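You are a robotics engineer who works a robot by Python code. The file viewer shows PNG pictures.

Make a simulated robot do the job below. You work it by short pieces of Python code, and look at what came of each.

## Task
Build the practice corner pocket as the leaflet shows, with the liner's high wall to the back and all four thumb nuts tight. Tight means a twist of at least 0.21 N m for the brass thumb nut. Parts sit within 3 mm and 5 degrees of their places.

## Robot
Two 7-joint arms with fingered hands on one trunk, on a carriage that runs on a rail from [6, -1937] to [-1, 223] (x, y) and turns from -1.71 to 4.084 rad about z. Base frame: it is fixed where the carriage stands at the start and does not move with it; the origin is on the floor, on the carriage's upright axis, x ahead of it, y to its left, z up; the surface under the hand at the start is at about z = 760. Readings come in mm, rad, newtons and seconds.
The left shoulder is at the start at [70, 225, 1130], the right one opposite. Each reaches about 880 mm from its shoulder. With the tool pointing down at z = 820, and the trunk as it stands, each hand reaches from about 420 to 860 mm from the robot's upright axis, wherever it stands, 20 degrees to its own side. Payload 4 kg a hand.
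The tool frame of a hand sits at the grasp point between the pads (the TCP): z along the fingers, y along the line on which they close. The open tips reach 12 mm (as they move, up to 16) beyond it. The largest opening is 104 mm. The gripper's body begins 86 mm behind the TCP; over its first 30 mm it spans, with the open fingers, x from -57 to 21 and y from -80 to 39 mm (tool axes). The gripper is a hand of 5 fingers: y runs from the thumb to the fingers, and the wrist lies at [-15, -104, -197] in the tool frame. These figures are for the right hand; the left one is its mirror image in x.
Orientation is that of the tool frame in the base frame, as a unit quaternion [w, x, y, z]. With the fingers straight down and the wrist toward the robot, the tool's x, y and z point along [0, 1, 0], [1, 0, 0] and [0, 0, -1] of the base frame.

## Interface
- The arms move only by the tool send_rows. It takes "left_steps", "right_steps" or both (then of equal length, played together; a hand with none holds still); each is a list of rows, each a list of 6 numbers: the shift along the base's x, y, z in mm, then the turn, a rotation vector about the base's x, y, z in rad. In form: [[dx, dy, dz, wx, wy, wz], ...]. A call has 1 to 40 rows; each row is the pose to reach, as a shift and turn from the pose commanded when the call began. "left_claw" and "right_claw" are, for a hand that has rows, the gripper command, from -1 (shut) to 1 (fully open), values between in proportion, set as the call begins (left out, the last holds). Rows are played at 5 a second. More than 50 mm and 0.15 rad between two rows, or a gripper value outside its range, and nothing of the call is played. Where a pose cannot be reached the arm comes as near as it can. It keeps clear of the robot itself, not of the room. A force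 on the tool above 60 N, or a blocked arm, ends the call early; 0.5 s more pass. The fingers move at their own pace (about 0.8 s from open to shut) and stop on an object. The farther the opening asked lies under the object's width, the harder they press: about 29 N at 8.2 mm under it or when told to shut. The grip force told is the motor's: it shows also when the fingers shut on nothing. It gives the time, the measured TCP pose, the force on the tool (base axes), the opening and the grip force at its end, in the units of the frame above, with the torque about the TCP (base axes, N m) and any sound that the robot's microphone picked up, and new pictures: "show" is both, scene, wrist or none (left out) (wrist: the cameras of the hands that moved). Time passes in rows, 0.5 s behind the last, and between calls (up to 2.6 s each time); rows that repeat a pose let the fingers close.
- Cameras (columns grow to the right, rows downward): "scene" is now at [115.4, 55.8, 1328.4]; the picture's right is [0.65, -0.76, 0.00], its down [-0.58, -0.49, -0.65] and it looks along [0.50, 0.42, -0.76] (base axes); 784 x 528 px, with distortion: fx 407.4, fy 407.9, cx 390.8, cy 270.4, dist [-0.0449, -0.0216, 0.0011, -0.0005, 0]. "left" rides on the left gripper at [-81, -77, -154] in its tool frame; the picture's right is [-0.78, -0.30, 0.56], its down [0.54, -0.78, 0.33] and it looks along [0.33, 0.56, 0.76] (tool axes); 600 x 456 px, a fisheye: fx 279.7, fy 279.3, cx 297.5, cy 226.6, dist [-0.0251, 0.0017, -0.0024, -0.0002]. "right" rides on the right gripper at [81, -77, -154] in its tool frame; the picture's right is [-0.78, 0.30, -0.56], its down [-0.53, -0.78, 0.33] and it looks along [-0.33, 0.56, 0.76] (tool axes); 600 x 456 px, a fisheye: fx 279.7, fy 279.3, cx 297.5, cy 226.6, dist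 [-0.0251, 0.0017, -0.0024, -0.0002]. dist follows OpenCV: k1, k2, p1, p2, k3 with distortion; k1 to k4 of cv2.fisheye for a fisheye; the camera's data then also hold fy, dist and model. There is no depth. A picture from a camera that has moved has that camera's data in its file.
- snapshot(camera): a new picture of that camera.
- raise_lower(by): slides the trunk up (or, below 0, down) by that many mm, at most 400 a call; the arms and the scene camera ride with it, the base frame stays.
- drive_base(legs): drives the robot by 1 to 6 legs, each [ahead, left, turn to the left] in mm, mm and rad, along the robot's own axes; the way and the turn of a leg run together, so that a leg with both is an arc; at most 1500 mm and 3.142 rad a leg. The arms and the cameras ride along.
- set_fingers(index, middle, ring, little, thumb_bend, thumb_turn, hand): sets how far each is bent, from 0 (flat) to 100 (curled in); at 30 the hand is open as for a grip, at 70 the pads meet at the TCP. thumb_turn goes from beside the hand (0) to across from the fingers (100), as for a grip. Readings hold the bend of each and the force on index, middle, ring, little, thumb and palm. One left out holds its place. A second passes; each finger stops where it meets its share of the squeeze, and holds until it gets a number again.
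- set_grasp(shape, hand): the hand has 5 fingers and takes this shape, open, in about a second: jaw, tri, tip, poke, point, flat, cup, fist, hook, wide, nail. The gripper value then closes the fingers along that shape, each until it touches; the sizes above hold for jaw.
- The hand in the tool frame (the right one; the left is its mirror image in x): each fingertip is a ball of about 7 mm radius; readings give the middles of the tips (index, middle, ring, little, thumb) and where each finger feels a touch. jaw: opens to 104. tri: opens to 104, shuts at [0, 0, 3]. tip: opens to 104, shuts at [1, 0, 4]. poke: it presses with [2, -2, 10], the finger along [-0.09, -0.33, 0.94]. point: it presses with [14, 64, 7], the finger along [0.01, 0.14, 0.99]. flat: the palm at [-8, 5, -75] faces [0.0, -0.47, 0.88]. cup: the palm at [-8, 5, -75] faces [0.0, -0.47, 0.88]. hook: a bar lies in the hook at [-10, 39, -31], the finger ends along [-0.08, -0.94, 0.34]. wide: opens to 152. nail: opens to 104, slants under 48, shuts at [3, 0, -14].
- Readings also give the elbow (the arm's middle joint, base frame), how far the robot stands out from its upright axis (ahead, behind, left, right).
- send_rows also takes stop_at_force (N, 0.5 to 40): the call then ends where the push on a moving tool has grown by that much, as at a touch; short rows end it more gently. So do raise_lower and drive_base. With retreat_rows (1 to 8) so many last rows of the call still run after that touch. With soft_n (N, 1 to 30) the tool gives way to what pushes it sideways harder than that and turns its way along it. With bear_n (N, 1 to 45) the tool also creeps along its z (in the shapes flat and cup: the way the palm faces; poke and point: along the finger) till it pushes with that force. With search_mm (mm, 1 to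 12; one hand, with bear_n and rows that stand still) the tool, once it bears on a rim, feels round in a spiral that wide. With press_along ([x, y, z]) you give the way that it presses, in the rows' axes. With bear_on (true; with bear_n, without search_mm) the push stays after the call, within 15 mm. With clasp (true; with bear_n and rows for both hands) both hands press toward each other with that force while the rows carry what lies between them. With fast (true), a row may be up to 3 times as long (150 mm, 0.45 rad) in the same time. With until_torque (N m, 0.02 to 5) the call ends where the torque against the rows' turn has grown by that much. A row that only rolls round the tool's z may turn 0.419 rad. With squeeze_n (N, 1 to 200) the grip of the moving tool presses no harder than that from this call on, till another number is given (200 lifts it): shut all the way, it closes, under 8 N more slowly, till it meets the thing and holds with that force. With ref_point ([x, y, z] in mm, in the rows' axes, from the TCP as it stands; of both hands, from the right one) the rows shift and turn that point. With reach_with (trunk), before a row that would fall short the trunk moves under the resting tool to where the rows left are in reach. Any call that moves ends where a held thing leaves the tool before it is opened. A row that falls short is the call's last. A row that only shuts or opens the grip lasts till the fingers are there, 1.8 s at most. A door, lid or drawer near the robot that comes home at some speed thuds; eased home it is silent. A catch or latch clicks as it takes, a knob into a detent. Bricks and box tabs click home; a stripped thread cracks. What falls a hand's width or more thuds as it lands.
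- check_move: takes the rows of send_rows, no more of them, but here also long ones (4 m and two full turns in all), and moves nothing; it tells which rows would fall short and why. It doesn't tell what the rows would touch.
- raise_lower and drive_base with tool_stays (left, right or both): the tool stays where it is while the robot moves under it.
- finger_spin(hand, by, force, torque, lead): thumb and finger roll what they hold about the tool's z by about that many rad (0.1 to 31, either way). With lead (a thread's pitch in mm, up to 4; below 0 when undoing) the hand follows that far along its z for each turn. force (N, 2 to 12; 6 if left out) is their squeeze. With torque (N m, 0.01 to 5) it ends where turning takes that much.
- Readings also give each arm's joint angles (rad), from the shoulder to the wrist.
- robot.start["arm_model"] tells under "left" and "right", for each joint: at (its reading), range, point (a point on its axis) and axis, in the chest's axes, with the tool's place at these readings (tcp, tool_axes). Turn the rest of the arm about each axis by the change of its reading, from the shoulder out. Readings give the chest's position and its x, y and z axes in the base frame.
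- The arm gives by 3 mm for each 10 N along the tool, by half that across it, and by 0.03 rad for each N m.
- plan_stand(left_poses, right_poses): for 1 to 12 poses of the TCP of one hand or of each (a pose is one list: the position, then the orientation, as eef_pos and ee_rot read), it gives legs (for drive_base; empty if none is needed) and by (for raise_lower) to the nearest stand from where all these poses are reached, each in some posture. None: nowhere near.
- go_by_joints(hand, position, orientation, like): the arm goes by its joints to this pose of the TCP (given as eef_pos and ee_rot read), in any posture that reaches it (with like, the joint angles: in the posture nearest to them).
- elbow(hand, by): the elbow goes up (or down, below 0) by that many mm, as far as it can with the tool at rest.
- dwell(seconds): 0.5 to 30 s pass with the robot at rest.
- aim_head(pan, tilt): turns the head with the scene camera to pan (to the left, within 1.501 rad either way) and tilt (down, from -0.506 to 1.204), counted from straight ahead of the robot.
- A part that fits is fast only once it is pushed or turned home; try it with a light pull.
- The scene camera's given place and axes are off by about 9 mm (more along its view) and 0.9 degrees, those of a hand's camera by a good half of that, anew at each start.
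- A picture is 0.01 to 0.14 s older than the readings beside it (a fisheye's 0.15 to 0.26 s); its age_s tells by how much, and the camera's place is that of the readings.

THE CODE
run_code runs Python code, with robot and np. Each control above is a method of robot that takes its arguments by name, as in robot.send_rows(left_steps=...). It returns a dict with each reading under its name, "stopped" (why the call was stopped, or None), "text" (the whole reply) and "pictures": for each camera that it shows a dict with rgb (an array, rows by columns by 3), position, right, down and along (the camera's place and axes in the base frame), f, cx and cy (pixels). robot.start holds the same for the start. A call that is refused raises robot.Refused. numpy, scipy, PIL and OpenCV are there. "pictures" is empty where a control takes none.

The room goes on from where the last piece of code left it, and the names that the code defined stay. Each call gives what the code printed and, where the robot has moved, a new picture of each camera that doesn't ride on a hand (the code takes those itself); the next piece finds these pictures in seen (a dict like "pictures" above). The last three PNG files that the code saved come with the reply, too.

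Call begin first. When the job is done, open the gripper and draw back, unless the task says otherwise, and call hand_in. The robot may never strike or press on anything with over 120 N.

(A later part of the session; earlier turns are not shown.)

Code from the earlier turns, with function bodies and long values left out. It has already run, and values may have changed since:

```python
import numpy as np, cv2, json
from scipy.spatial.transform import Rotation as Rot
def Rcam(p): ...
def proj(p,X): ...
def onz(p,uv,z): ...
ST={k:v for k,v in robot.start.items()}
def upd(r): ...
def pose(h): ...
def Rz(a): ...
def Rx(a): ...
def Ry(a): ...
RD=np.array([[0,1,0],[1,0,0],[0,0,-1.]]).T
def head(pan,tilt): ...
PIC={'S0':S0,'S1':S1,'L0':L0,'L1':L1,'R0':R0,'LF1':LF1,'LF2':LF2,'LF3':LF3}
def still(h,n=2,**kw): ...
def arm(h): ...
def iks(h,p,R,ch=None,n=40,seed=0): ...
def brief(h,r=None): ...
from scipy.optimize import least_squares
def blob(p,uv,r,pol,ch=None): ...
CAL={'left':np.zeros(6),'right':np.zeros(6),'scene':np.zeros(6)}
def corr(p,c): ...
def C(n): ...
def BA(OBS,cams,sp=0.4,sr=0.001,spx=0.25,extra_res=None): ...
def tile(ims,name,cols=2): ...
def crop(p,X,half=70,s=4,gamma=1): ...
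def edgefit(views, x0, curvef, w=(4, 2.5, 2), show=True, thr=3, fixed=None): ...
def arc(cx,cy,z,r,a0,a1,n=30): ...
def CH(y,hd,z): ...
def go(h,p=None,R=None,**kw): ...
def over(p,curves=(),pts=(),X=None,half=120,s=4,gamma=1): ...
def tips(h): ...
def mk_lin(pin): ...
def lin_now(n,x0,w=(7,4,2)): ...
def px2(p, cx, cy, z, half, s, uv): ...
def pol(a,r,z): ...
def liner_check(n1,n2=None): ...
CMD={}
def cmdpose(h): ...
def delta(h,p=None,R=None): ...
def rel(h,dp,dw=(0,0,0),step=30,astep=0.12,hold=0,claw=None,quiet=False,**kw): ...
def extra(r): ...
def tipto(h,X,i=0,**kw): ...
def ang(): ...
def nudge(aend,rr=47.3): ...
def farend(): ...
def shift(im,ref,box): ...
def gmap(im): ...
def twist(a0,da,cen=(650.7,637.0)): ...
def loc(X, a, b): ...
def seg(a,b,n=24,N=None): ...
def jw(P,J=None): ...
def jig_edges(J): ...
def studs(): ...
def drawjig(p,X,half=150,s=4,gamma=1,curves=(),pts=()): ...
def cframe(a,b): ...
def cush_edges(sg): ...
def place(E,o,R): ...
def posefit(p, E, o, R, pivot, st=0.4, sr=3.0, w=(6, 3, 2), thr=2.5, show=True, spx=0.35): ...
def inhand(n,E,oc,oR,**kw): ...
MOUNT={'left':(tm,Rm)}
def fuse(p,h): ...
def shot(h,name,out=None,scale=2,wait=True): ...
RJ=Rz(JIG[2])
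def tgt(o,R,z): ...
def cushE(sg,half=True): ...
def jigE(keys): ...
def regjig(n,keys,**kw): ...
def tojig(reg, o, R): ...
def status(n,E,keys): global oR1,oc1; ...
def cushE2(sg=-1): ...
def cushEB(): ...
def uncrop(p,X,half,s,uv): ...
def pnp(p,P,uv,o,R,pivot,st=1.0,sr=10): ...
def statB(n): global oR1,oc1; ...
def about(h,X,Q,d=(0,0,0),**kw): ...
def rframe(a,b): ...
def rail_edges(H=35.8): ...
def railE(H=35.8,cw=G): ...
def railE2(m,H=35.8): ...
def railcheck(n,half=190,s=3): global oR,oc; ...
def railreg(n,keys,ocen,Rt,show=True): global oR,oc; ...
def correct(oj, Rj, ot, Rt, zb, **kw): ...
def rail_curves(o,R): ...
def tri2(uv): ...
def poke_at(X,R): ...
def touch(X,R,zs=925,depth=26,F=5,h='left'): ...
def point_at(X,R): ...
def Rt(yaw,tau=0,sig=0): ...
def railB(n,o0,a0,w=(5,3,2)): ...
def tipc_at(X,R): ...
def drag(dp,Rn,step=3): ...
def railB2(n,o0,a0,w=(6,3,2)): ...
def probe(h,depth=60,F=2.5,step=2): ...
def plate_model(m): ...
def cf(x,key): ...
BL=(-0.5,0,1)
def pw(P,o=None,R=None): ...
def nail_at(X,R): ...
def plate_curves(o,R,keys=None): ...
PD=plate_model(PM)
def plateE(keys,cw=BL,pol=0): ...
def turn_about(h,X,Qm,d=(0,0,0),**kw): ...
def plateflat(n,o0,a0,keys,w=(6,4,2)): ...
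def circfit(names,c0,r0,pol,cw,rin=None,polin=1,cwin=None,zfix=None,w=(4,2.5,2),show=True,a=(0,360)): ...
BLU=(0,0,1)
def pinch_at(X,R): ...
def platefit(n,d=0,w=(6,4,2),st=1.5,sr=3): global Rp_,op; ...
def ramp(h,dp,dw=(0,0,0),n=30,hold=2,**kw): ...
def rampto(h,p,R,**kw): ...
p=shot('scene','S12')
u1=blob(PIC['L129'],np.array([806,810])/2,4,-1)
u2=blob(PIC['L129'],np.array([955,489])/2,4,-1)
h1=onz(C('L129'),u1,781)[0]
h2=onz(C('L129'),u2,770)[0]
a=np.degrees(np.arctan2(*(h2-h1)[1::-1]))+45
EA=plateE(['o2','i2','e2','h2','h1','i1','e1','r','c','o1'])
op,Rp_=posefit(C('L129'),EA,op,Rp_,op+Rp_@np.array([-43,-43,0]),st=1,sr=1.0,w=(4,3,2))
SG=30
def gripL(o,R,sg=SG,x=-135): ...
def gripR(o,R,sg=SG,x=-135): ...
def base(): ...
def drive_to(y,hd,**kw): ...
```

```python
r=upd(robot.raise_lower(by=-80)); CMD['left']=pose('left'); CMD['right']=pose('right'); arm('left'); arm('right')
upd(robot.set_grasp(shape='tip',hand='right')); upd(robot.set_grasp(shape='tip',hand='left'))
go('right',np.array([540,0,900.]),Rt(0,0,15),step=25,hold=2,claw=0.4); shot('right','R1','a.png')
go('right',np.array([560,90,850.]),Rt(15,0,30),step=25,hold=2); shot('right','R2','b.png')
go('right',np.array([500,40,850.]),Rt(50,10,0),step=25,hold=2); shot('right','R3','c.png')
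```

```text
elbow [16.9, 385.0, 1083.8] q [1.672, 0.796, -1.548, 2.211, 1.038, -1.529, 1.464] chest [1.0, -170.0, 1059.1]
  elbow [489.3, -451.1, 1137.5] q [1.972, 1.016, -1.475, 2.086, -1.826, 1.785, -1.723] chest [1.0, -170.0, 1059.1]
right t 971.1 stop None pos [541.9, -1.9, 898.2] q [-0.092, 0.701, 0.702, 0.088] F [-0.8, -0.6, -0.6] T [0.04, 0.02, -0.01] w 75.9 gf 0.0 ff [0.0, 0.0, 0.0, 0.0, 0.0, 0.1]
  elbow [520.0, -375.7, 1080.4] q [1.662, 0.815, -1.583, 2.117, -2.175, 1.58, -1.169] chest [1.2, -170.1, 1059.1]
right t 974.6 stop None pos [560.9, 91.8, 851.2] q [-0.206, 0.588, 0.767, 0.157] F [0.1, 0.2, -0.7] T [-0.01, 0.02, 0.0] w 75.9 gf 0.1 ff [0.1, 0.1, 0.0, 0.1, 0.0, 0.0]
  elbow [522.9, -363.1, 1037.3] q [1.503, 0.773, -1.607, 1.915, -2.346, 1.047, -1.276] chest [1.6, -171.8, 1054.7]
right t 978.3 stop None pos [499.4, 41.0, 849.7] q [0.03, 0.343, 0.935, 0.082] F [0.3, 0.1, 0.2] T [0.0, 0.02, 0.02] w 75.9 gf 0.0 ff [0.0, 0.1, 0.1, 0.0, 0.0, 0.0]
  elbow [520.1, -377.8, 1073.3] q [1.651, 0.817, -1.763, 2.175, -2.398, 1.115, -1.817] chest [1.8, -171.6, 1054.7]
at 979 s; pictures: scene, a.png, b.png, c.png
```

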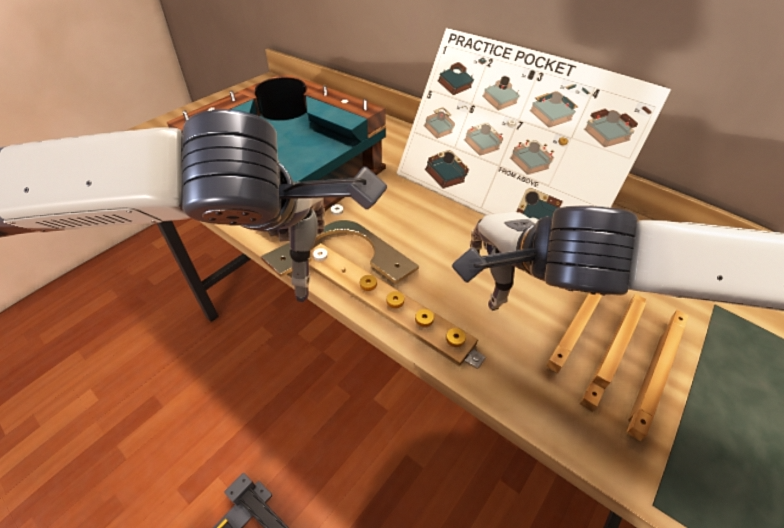

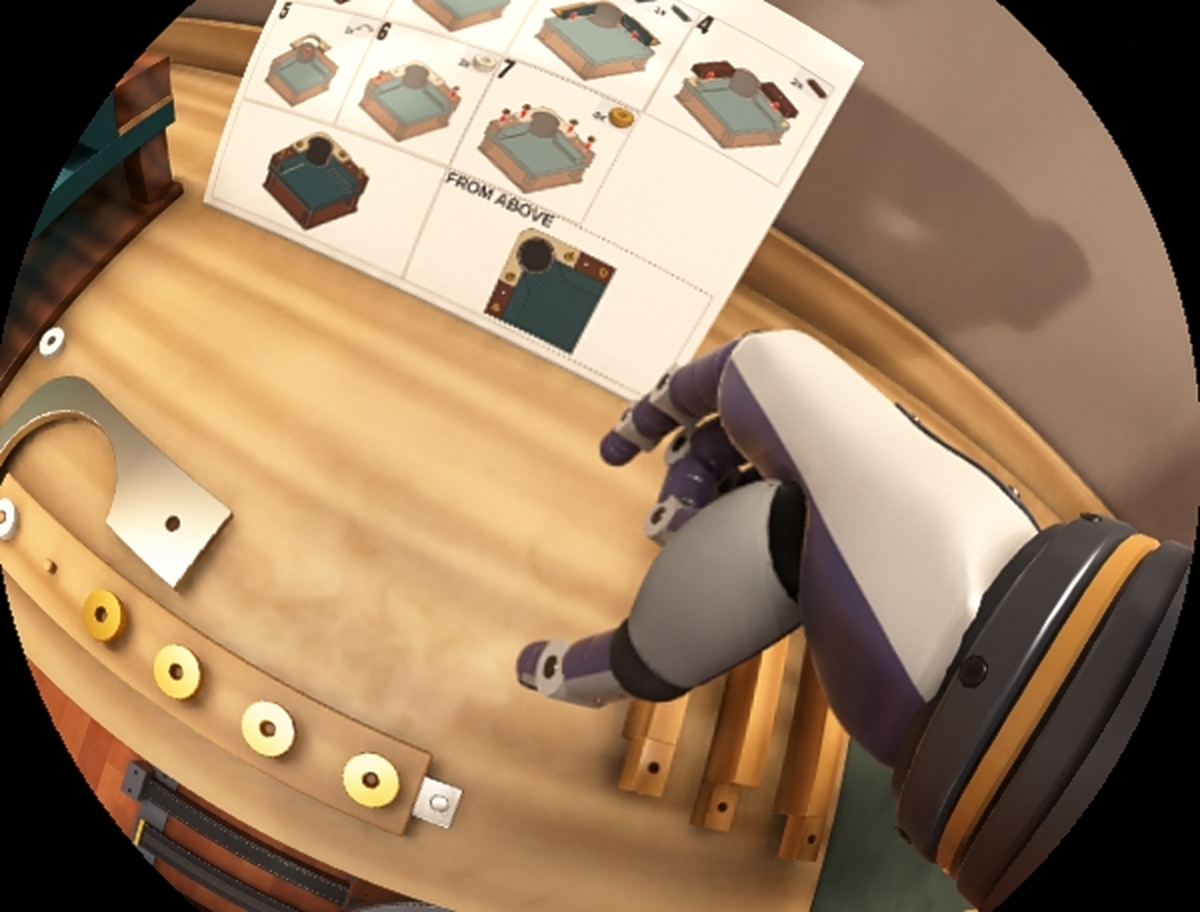

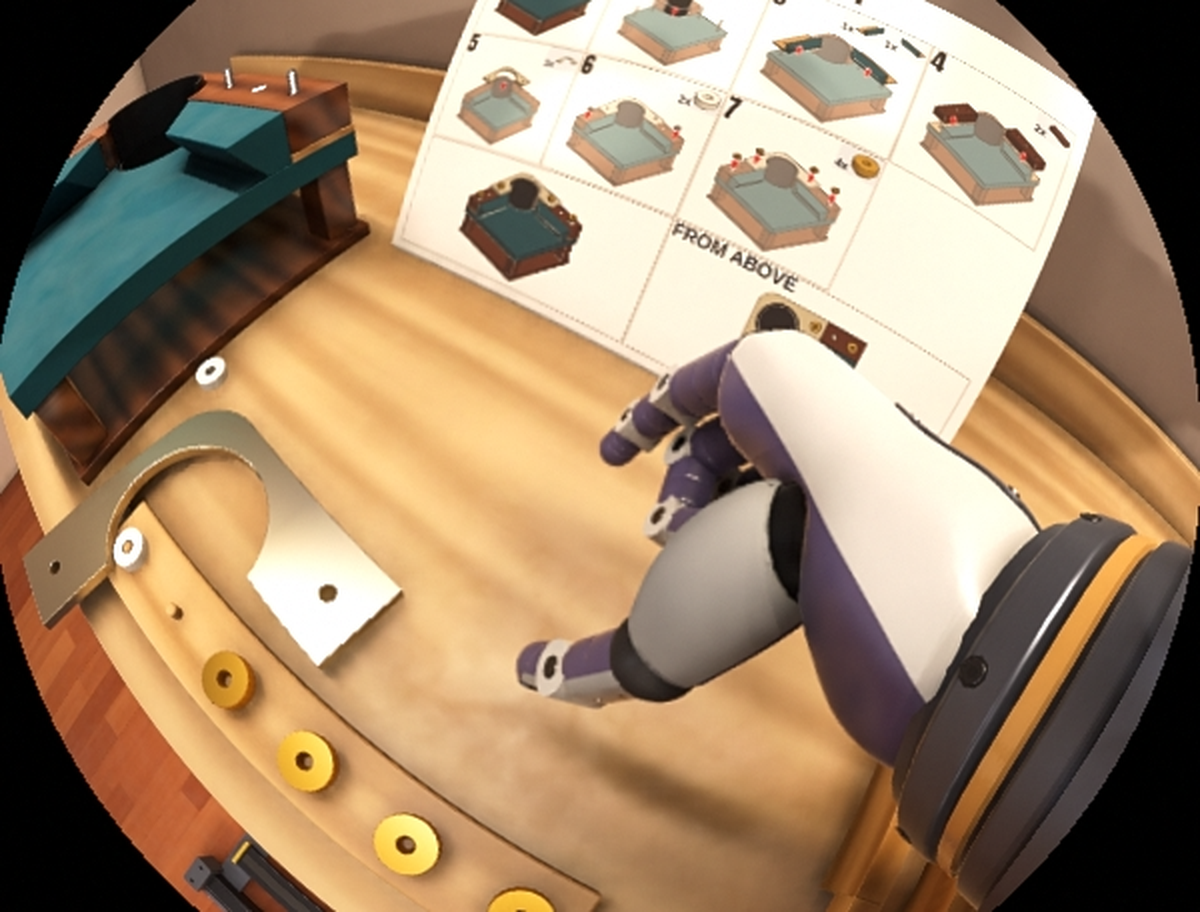

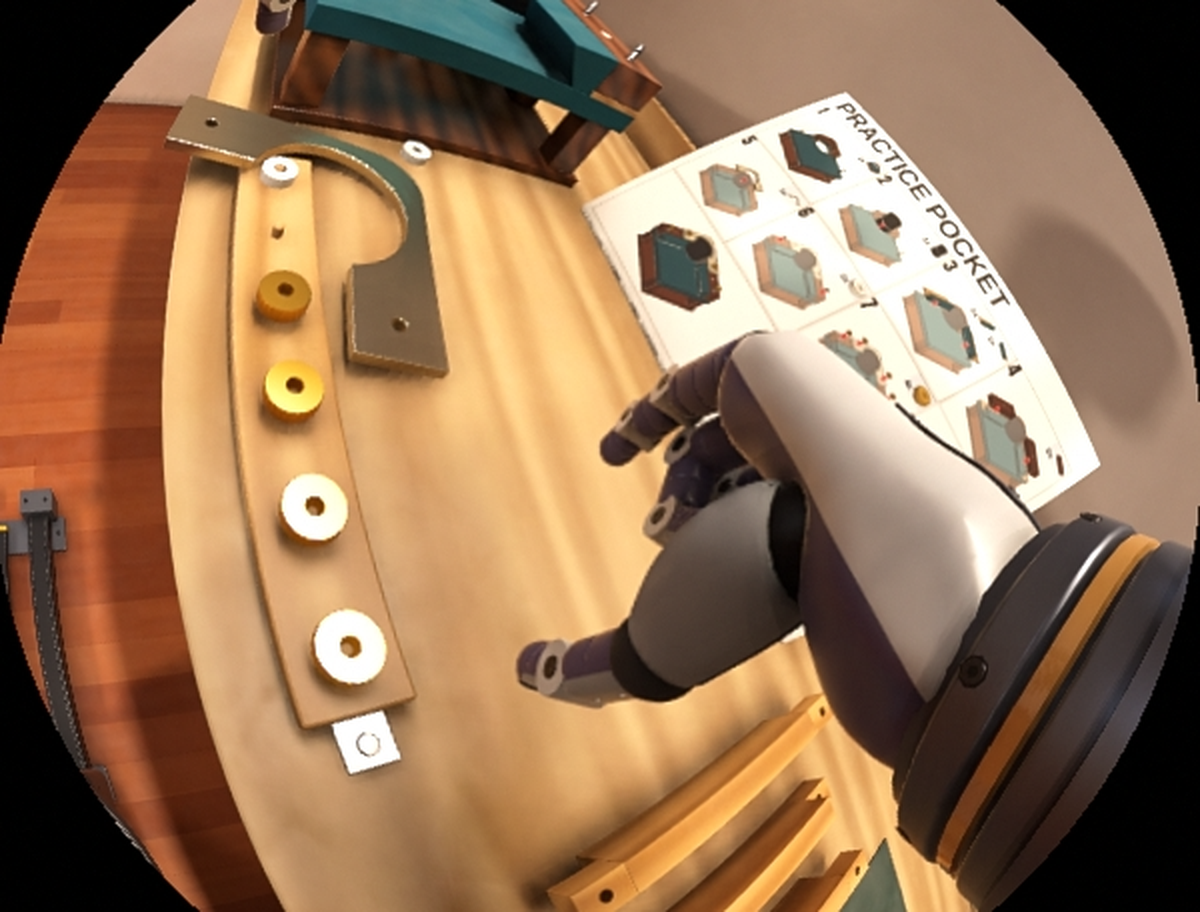

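```python
go('right',np.array([480,90,880.]),Rt(-25,0,10),step=25,hold=2); shot('right','R4')
go('right',np.array([470,110,825.]),Rt(10,-10,20),step=25,hold=2); shot('right','R5')
go('right',np.array([580,40,900.]),Rt(0,0,30),step=25,hold=2); shot('right','R6')
RN=['R%d'%i for i in range(1,7)]
ms=[PIC[n]['tcp'][1].T@(PIC[n]['position']-PIC[n]['tcp'][0]) for n in RN]; Ms=[PIC[n]['tcp'][1].T@Rcam(PIC[n]) for n in RN]
mL,ML=MOUNT['left']; print(np.round(ms,1),np.mean(ms,0))
MOUNT['right']=(np.mean(ms,0),Rot.from_matrix(Ms).mean().as_matrix()); print(MOUNT['right'][1])
for n in RN: fuse(PIC[n],'right')
man={'R1':dict(n1=(101,614),n2=(176,671),n3=(267,729),n4=(371,779),h2=(173,523),w2=(51,340)),
     'R2':dict(n1=(224,679),n2=(304,761),n3=(405,844),h2=(328,593),w2=(210,370),w1=(128,547),h1=(55,567)),
     'R3':dict(n1=(285,289),n2=(295,385),n3=(314,506),n4=(350,647),h2=(400,324),w2=(416,149),w1=(280,168),h1=(211,122))}
FP=dict(n1=[430.3,199.2,785.1],n2=[430.6,144.2,785.2],n3=[430.9,89.2,785.2],n4=[431.2,34.2,785.2],w1=[429.7,309.8,778.5],w2=[548.25,385.2,768],h1=op+Rp_@np.array([-136,0,0.]),h2=op+Rp_@np.array([0,-136,0.]))
OBS=[(n,k,blob(PIC[n],np.array(u)/2,4.5 if k[0]!='w' else 3,-1,1)) for n,d in man.items() for k,u in d.items()]
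def rs(c): return np.concatenate([proj(corr(PIC[n],c*[1,1,1,.003,.003,.003]),FP[k])[0]-u for n,k,u in OBS]+[c/12])
s=least_squares(rs,np.zeros(6),loss='soft_l1'); CAL['right']=s.x*[1,1,1,.003,.003,.003]; print(CAL['right'],np.abs(rs(s.x)[:-6]).mean())
tile([over(C(n),pts=np.array(list(FP.values()),float),half=230,s=1.1) for n in RN],'a.png',3)
```

```text
right t 984.3 stop None pos [480.5, 89.7, 881.0] q [-0.045, 0.84, 0.535, 0.073] F [-0.1, 0.2, -0.3] T [-0.02, -0.01, 0.01] w 75.9 gf 0.0 ff [0.0, 0.0, 0.0, 0.0, 0.1, 0.0]
  elbow [494.3, -197.9, 1122.3] q [1.796, 0.274, -1.766, 1.777, -1.894, 1.831, -0.614] chest [1.3, -171.3, 1053.2]
right t 987.2 stop None pos [470.3, 110.0, 823.7] q [-0.188, 0.64, 0.743, 0.047] F [1.1, 0.7, -0.6] T [0.01, 0.02, 0.02] w 75.9 gf 0.2 ff [0.0, 0.0, 0.0, 0.1, 0.1, 0.0]
  elbow [521.8, -281.9, 1084.2] q [1.689, 0.529, -1.81, 1.937, -2.115, 1.239, -1.033] chest [1.2, -171.2, 1053.0]
right t 990.4 stop None pos [580.4, 40.8, 900.5] q [-0.184, 0.682, 0.684, 0.182] F [0.1, -0.1, 0.3] T [0.0, -0.02, -0.04] w 75.9 gf 0.1 ff [0.0, 0.1, 0.1, 0.0, 0.1, 0.1]
  elbow [516.1, -387.2, 1097.9] q [1.784, 0.846, -1.789, 2.03, -2.258, 1.201, -1.011] chest [1.1, -170.8, 1053.1]
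[[  81.3  -78.8 -154.1]
 [  81.   -77.5 -153.7]
 [  80.1  -78.  -152.9]
 [  80.9  -75.7 -152.5]
 [  80.7  -76.1 -154.7]
 [  81.4  -77.2 -155.3]] [  80.888  -77.227 -153.889]
[[-0.777 -0.534 -0.334]
 [ 0.295 -0.777  0.556]
 [-0.557  0.333  0.761]]
[1.687 7.16  3.583 0.006 0.002 0.007] 0.4940173903500538
at 992 s; pictures: scene, a.png
```

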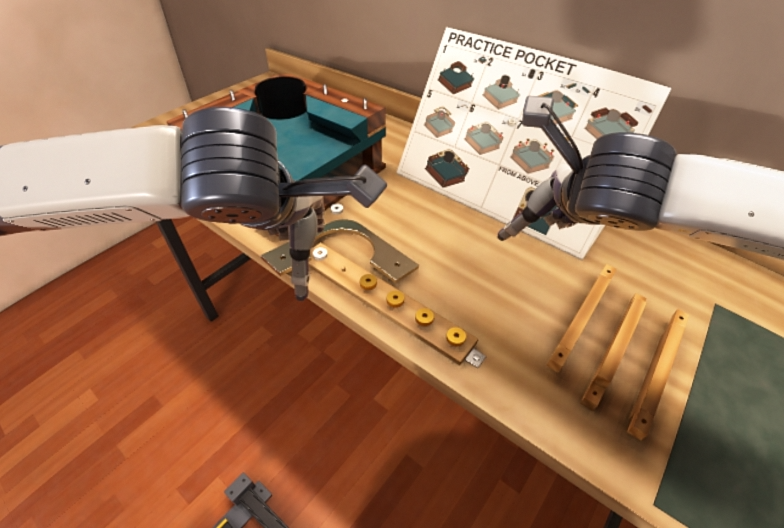

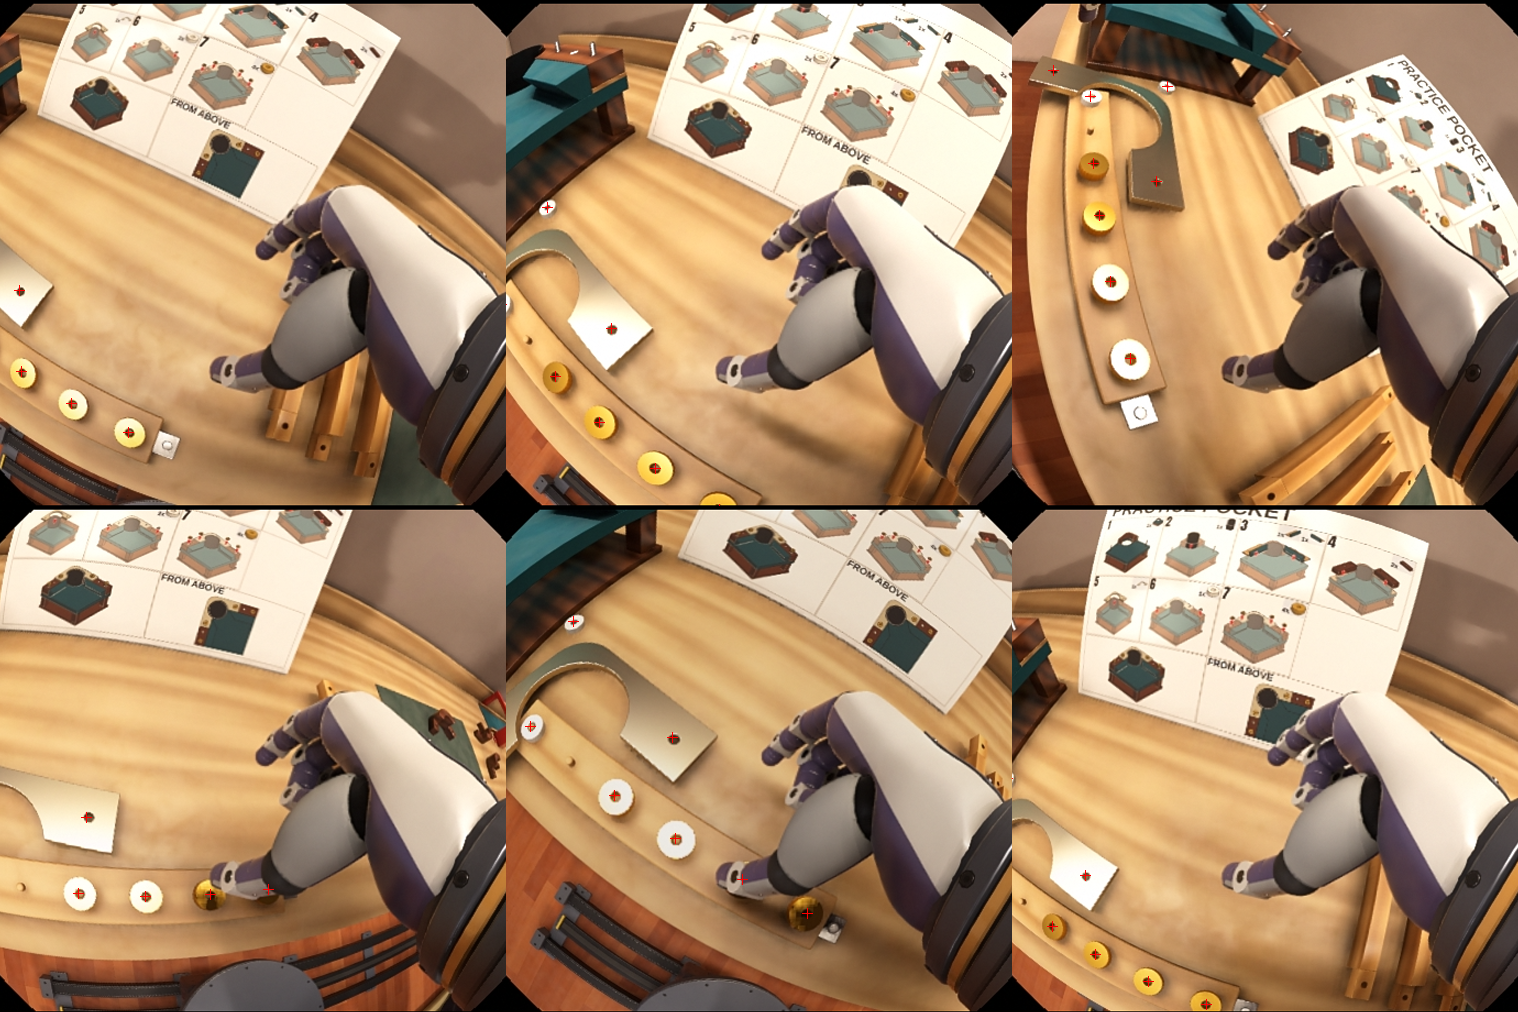

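```python
vis={'R1':'n1 n2 n3 n4 h2 w2','R2':'n1 n2 n3 h2 w2 w1 h1','R3':'n1 n2 n3 n4 h2 w2 w1 h1','R4':'n1 n2 h2','R5':'n1 n2 h2 w1 w2','R6':'n1 n2 n3 n4 h2',
 'L116':'w1 n1 n2','L117':'w1 n1 n2 n3 n4','L118':'w1 n1 n2 n3 n4','L129':'w1 w2 n1 n2 h1 h2','L102':'w1 n1 n2'}
def holec(n,X,r,cw=(0.5,0.5,0)):
    def cf(x,key): return arc(x[0],x[1],X[2],x[2],0,360,24)
    x=edgefit([(C(n),0,1,cw)],[X[0],X[1],r],cf,w=(3,2,1.5),show=False,thr=4,fixed=[0,0,1])
    return proj(C(n),np.array([x[0],x[1],X[2]]))[0],x[2]
OBS=[]
for n,ks in vis.items():
    for k in ks.split():
        u,r_=holec(n,np.array(FP[k],float),4.3); OBS.append((n,k,u))
PX,cal,adj=BA(OBS,['right'],spx=0.3)
CAL['right']=cal['right']
```

```text
rms px 0.11295230332318881 max 0.43533533109601313
right [0.193 4.18  1.547] [-0.064  0.487  0.115] sd [0.577 0.661 0.636 0.7   0.764 0.544]
h1 [378.5 344.5 785.2] [0.4 0.6 0.8]
h2 [497.8 194.1 770.7] [0.3 0.3 0.6]
n1 [430.2 199.6 785.9] [0.2 0.2 0.5]
n2 [430.3 144.5 785.9] [0.2 0.2 0.5]
n3 [430.5  89.5 785.9] [0.3 0.3 0.5]
n4 [430.6  34.5 785.8] [0.3 0.4 0.5]
w1 [429.9 309.7 779.7] [0.2 0.3 0.6]
w2 [547.6 385.  767.8] [0.5 0.8 1. ]
adj rms 0.2188869177509551 0.022095797692989163
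at 992 s; pictures: none, as the robot has not moved
```

```python
for k in PX: FP[k]=PX[k]
Rp_=Rz(-6.3)@Ry(6.1); op=(PX['h1']+PX['h2'])/2+Rp_@np.array([68,68,0.]); print(op,op+Rp_@np.array([-136,0,0]))
def gripL(o,R,sg=30,x=-135,d=4.2):
    Rg=R@Rx(1.0)@Ry(-sg)@Rz(90)@RD; return o+R@np.array([x,0.5,-d])-Rg@np.array([-0.3,0,3.5]),Rg
def gripR(o,R,sg=30,x=-135,d=4.2):
    Rg=R@Ry(-1.0)@Rx(sg)@RD; return o+R@np.array([0.5,x,-d])-Rg@np.array([0.3,0,3.5]),Rg
q,Rg=gripL(op,Rp_); print(q)
go('left',q+[-10,0,90],Rg,step=20,claw=0.4)
go('left',q+[0,0,30],Rg,step=15,hold=2)
shot('left','L130','a.png'); shot('right','R7','b.png'); print(tips('left'))
```

```text
[512.847 329.466 770.716] [378.433 344.305 785.168]
[377.345 344.878 783.963]
left t 995.9 stop None pos [367.0, 346.0, 872.6] q [0.208, 0.055, 0.977, -0.003] F [-0.3, 0.7, 0.0] T [-0.01, 0.01, -0.03] w 71.3 gf 0.1 ff [0.0, 0.1, 0.1, 0.1, 0.1, 0.0]
  elbow [-24.5, 395.9, 1038.0] q [1.525, 0.916, -1.524, 2.032, 0.787, -1.536, 2.129] chest [1.7, -171.6, 1048.8]
left t 997.5 stop None pos [376.5, 346.3, 814.5] q [0.209, 0.056, 0.976, -0.003] F [-0.4, 0.2, 0.7] T [0.0, 0.02, 0.01] w 71.3 gf 0.0 ff [0.1, 0.1, 0.0, 0.1, 0.0, 0.0]
  elbow [-15.9, 388.9, 1009.7] q [1.408, 0.885, -1.564, 1.986, 0.66, -1.466, 2.183] chest [1.7, -171.5, 1048.8]
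[[383.184 389.003 811.225]
 [349.234 344.728 854.016]
 [330.807 343.757 854.249]
 [318.092 344.028 856.337]
 [373.653 302.901 812.029]]
at 999 s; pictures: scene, a.png, b.png
```

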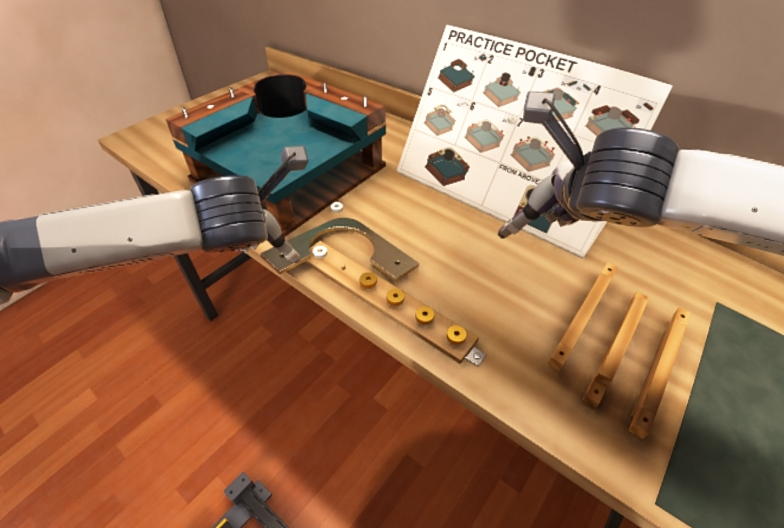

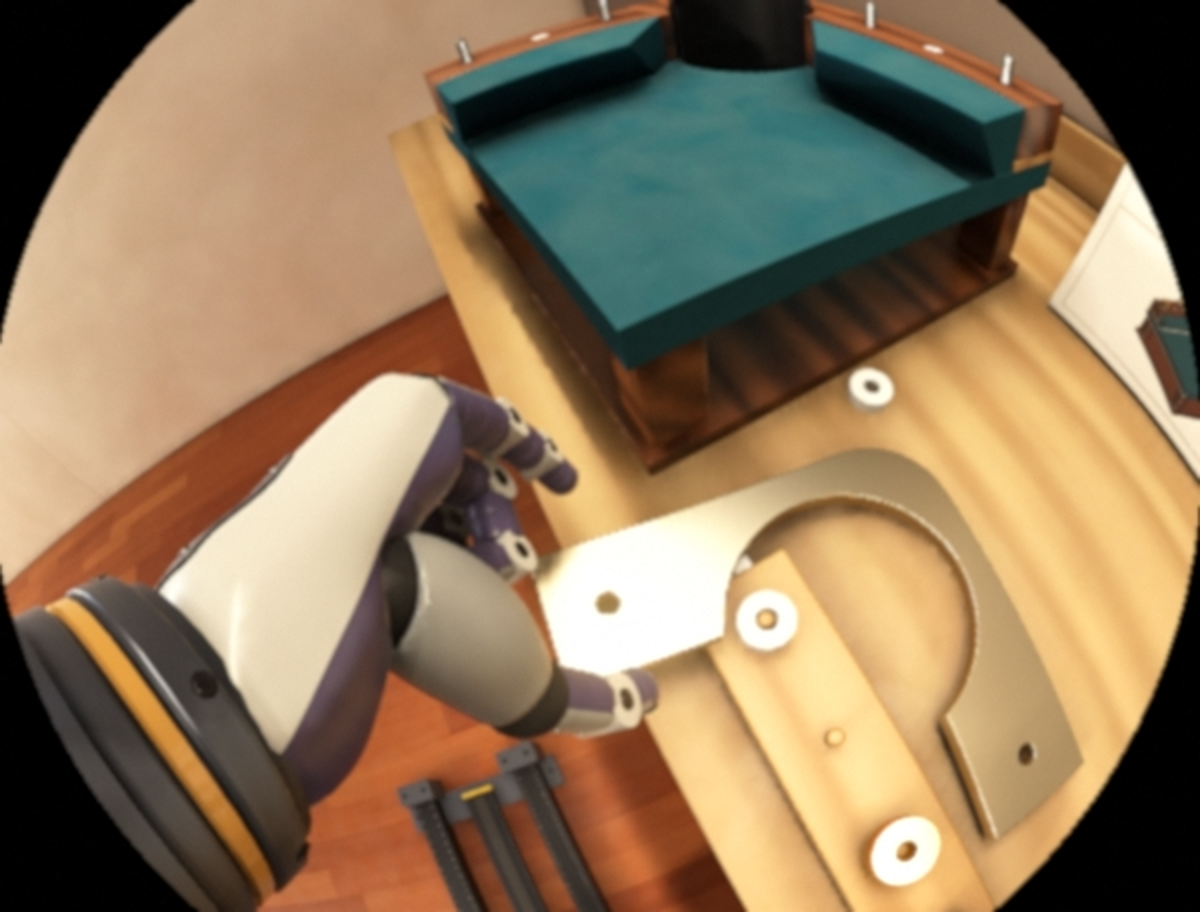

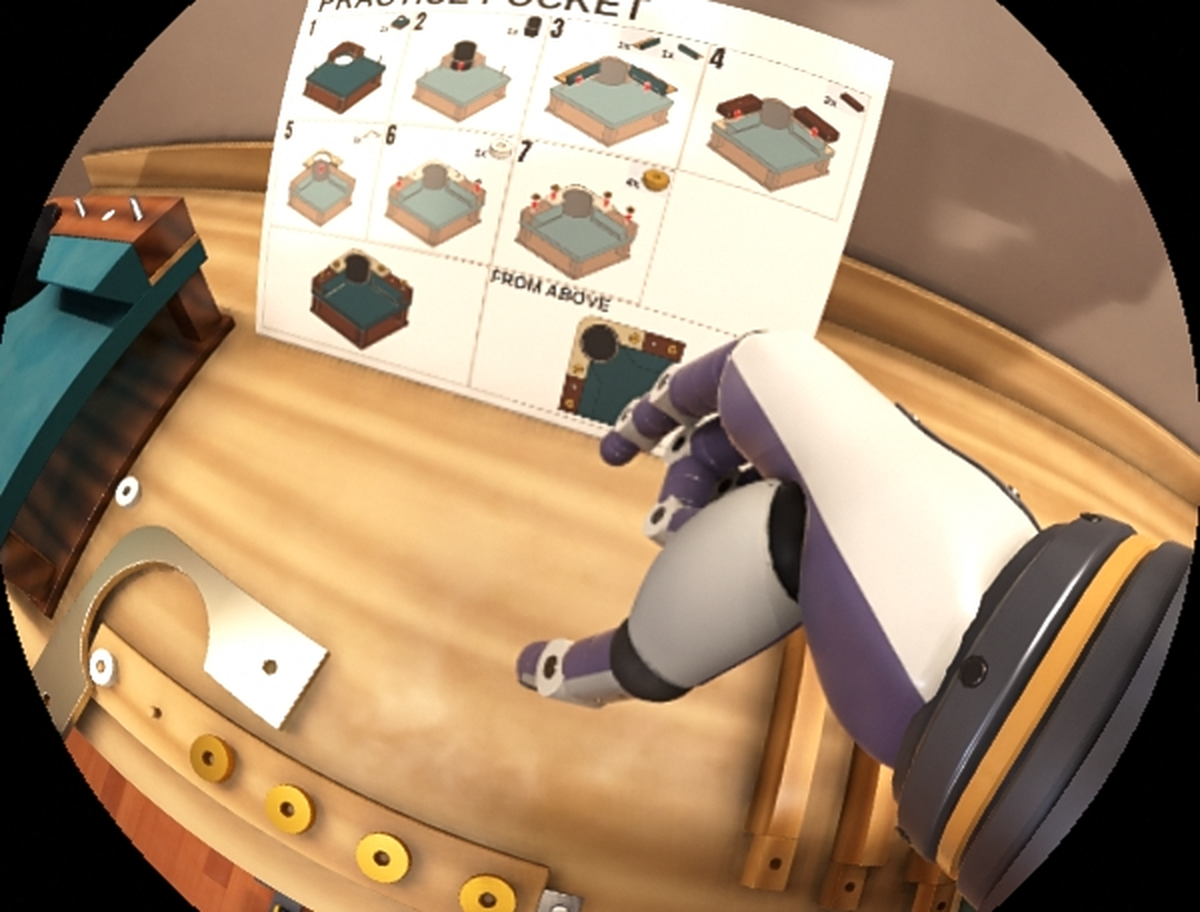

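```python
def cE(a,b): return (PD['c'][0][a:b],PD['c'][1][a:b],0,BL)
EL=plateE(['o1','h1','h2','e2','o2'])+[cE(26,50),seg([-125,-28.1,0],[-100,-28.1,0],8,[0,-1,0])+(0,BL)]
EP=EL
platefit('L130',w=(4,3,2),st=0.7,sr=0.7)
q,Rg=gripL(op,Rp_); print(q)
r=go('left',q,Rg,step=4,hold=2,stop_at_force=2.5); print(tips('left')[[0,4]])
shot('left','L131'); platefit('L131',w=(4,3,2),st=0.7,sr=0.7)
T=tips('left'); print('tips in plate frame',((T[[0,4]]-op)@Rp_).round(1))
over(C('L131'),plate_curves(op,Rp_),pts=T[[0,4]],X=op+[-80,-30,0],half=200,s=2.6).save('a.png')
```

```text
posefit [ 0.51  0.46 -0.34 -0.27  0.71  0.11] [(23, 0.12), (24, -0.2), (24, 0.16), (12, 0.24), (21, 0.75), (24, 0.33), (8, -0.23)]
L130 [512.8 330.  768.8] [-6.23  6.78 -0.35] in hand [[-23.9, -18.8, 52.1], [34.6, 8.2, 18.0], [-105.2, -137.7, 97.4]]
[377.479 345.192 783.643]
left t 1000.8 stop None pos [378.1, 344.2, 784.1] q [0.204, 0.055, 0.977, -0.006] F [-0.6, 1.0, -0.1] T [-0.02, 0.02, 0.0] w 71.3 gf 0.0 ff [0.1, 0.0, 0.1, 0.0, 0.0, 0.0]
  elbow [-13.9, 386.5, 1000.0] q [1.374, 0.867, -1.609, 1.957, 0.614, -1.424, 2.22] chest [1.7, -171.5, 1048.5]
[[384.611 386.786 780.213]
 [375.159 300.684 781.609]]
posefit [-0.14 -0.36 -0.15 -0.19 -0.58 -0.21] [(22, 0.02), (24, 0.01), (24, 0.11), (0, None), (15, -0.2), (24, 0.38), (8, -0.47)]
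L131 [512.8 329.1 770. ] [-6.46  6.18 -0.47] in hand [[-35.1, -16.8, 23.4], [23.8, 10.4, -9.7], [-116.5, -136.2, 67.5]]
tips in plate frame [[-134.1   43.    -3.6]
 [-134.   -43.7   -2.9]]
at 1001 s; pictures: scene, a.png
```

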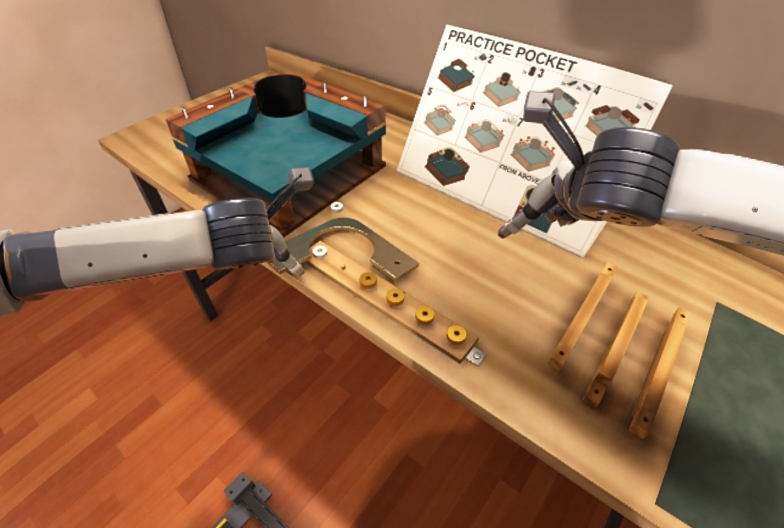

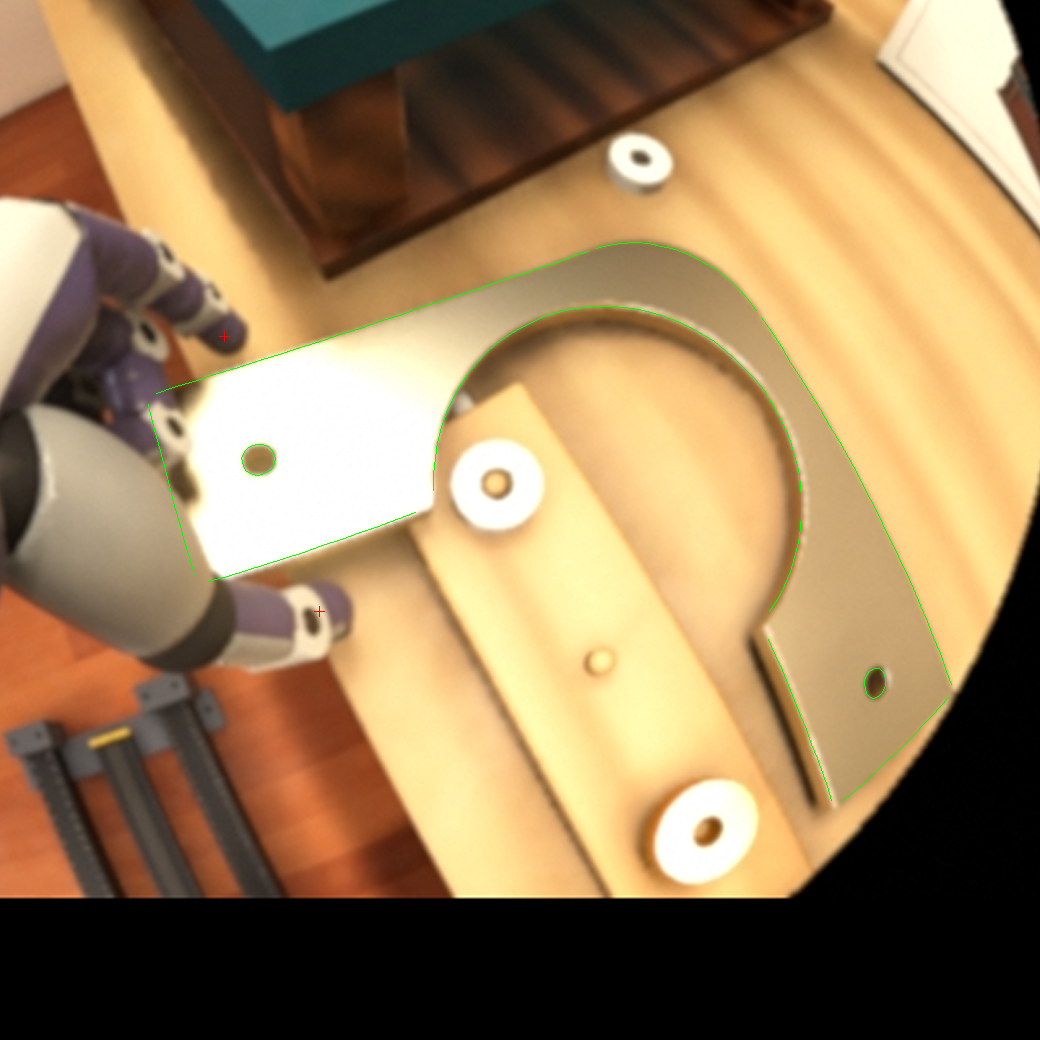

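```python
rel('left',[0,0,-1.6],step=1,hold=2,quiet=True)
still('left',7,left_claw=-0.5,squeeze_n=15); brief('left')
def lcheck(n,d=0,w=(4,3,2),st=0.8,sr=1.0,half=200):
    global op,Rp_
    shot('left',n); p,R=PIC[n]['tcp']
    op,Rp_=posefit(C(n),EL,op+d,Rp_,p,st=st,sr=sr,w=w)
    T=tips('left'); print(n,op.round(1),Rot.from_matrix(Rp_).as_euler('ZYX',degrees=True).round(2),'tips in plate',((T[[0,4]]-op)@Rp_).round(1).tolist(),'F',ST['left_mean force'],'w',ST['left_grip_width'],'gf',ST['left_gripper_force'])
    over(C(n),plate_curves(op,Rp_),pts=T[[0,4]],X=op+[-80,-30,0],half=half,s=2.4).save('a.png')
lcheck('L132')
Xs=op+Rp_@np.array([29,-80,-7.5]); Qm=Rot.from_rotvec(Rp_[:,1]*np.radians(6.5)).as_matrix()
turn_about('left',Xs,Qm,step=2,astep=0.012,hold=3)
op=Xs+Qm@(op-Xs); Rp_=Qm@Rp_
lcheck('L133',w=(6,4,2))
```

```text
left t 1004.6 stop None pos [377.2, 344.6, 781.7] q [0.202, 0.055, 0.978, -0.006] F [0.1, -0.4, -0.5] T [0.0, -0.01, -0.01] w 50.9 gf 14.9 ff [14.1, 0.1, 0.0, 0.0, 14.5, 0.1]
  >> left_touch: [[-0.1, 27.8, 3.9], -, -, -, [-0.6, -29.0, 4.1]]
posefit [ 0.01 -0.05 -0.44 -0.03  0.23 -0.19] [(23, 0.12), (24, -0.19), (24, 0.29), (0, None), (11, 1.08), (24, 0.46), (8, -0.39)]
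L132 [512.7 328.6 769.1] [-6.65  6.4  -0.52] tips in plate [[-135.5, 32.2, -5.3], [-135.2, -33.7, -5.7]] F [0.33, -0.43, -0.21] w 50.9 gf 15.4
left t 1007.9 stop None pos [381.1, 345.1, 799.8] q [0.145, 0.056, 0.988, -0.002] F [-0.4, 0.7, -0.2] T [-0.03, -0.01, -0.01] w 50.6 gf 15.4 ff [14.5, 0.0, 0.0, 0.1, 14.5, 0.0]
  >> left_touch: [[-0.1, 28.7, 3.6], -, -, -, [-0.1, -28.9, 3.8]]
posefit [-0.74  1.85  0.24 -0.19 -0.03 -0.27] [(23, 0.25), (24, -0.14), (24, 0.29), (0, None), (10, -0.23), (24, 0.5), (8, -0.5)]
L133 [513.3 329.6 772.5] [-7.02 12.85 -0.72] tips in plate [[-134.5, 31.3, -5.6], [-133.8, -34.6, -6.2]] F [-0.44, -0.05, -1.0] w 50.6 gf 14.6
at 1009 s; pictures: scene, a.png
```

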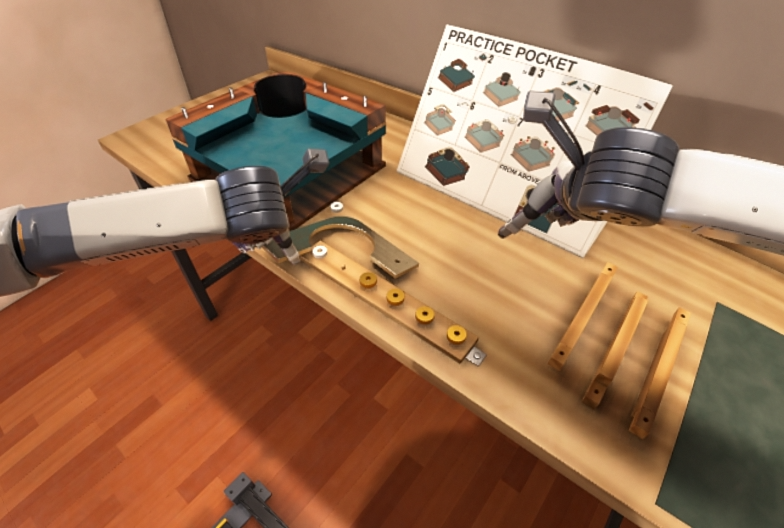

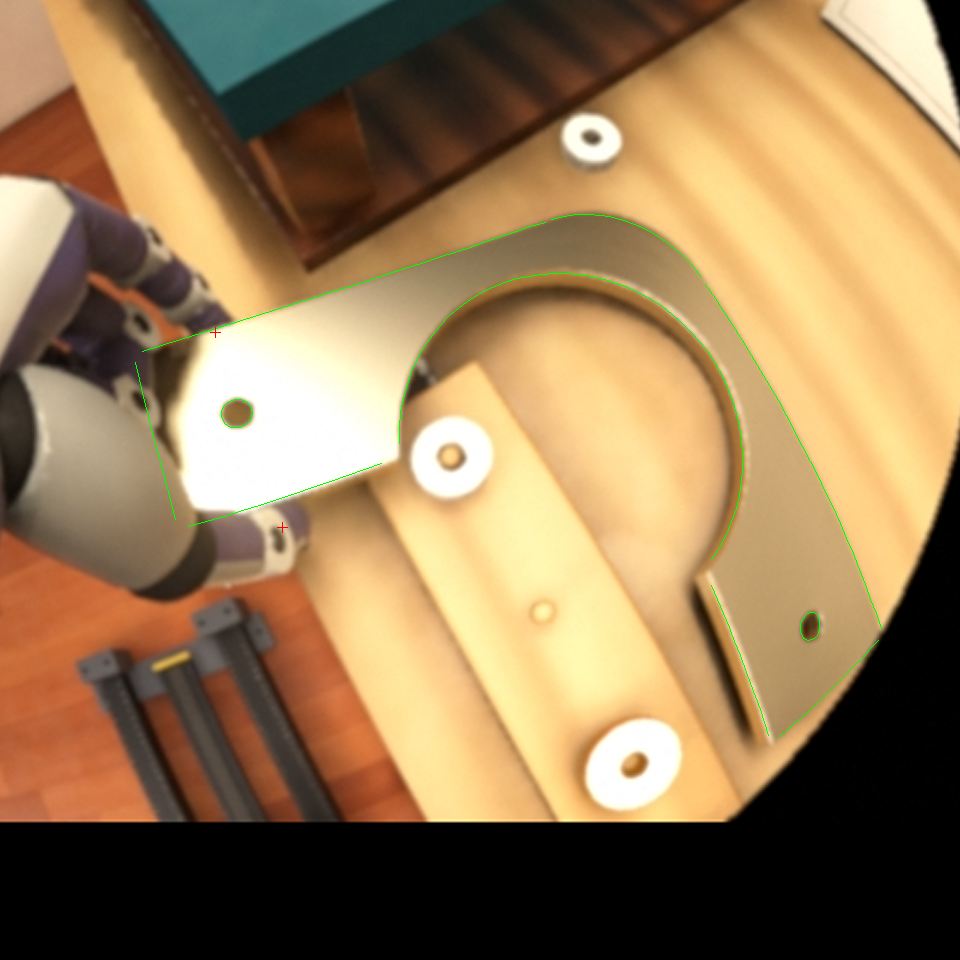

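```python
def slide(d,yaw=0,step=4):
    global op,Rp_
    p,R=cmdpose('left'); Qm=Rz(yaw); r=turn_about('left',p,Qm,d,step=step,astep=0.015,hold=2,stop_at_force=4)
    op=p+Qm@(op-p)+np.asarray(d,float); Rp_=Qm@Rp_; return r
r=slide([18,-4,0]); lcheck('L134',w=(7,4,2))
assert not r['stopped']
r=slide([40,-46,0],3); lcheck('L135',w=(9,5,3,2))
```

```text
left t 1010.1 stop None pos [399.5, 340.2, 799.8] q [0.145, 0.057, 0.988, -0.001] F [-0.7, -0.1, -0.3] T [-0.02, 0.02, -0.07] w 50.6 gf 15.6 ff [14.6, 0.0, 0.0, 0.0, 14.7, 0.0]
  >> left_touch: [[0.0, 27.2, 4.3], -, -, -, [0.1, -29.0, 3.8]]
posefit [ 1.24 -0.94 -0.73 -0.1  -0.39 -0.03] [(23, 0.06), (24, -0.14), (24, 0.15), (0, None), (21, -0.17), (24, 0.39), (8, -0.37)]
L134 [532.7 324.5 772.7] [-7.06 12.46 -0.77] tips in plate [[-135.6, 31.1, -4.9], [-134.9, -34.8, -5.7]] F [-0.2, -0.12, -0.95] w 50.6 gf 14.7
left t 1014.5 stop None pos [438.9, 294.9, 799.5] q [0.145, 0.033, 0.989, 0.001] F [-0.9, 1.1, -0.9] T [-0.02, 0.0, 0.06] w 50.3 gf 14.8 ff [15.1, 0.1, 0.1, 0.1, 14.8, 0.0]
  >> left_touch: [[0.0, 27.9, 4.1], -, -, -, [0.0, -29.0, 3.3]]
posefit [-1.35  1.09 -0.27  0.15 -0.04  0.1 ] [(22, 0.55), (24, -0.33), (24, 0.36), (0, None), (21, -0.1), (24, 0.42), (8, -0.54)]
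L135 [572.  286.9 772.5] [-3.93 12.42 -0.61] tips in plate [[-134.4, 30.7, -4.9], [-134.2, -35.2, -5.5]] F [-0.31, 0.57, -0.91] w 50.3 gf 14.0
at 1015 s; pictures: scene, a.png
```

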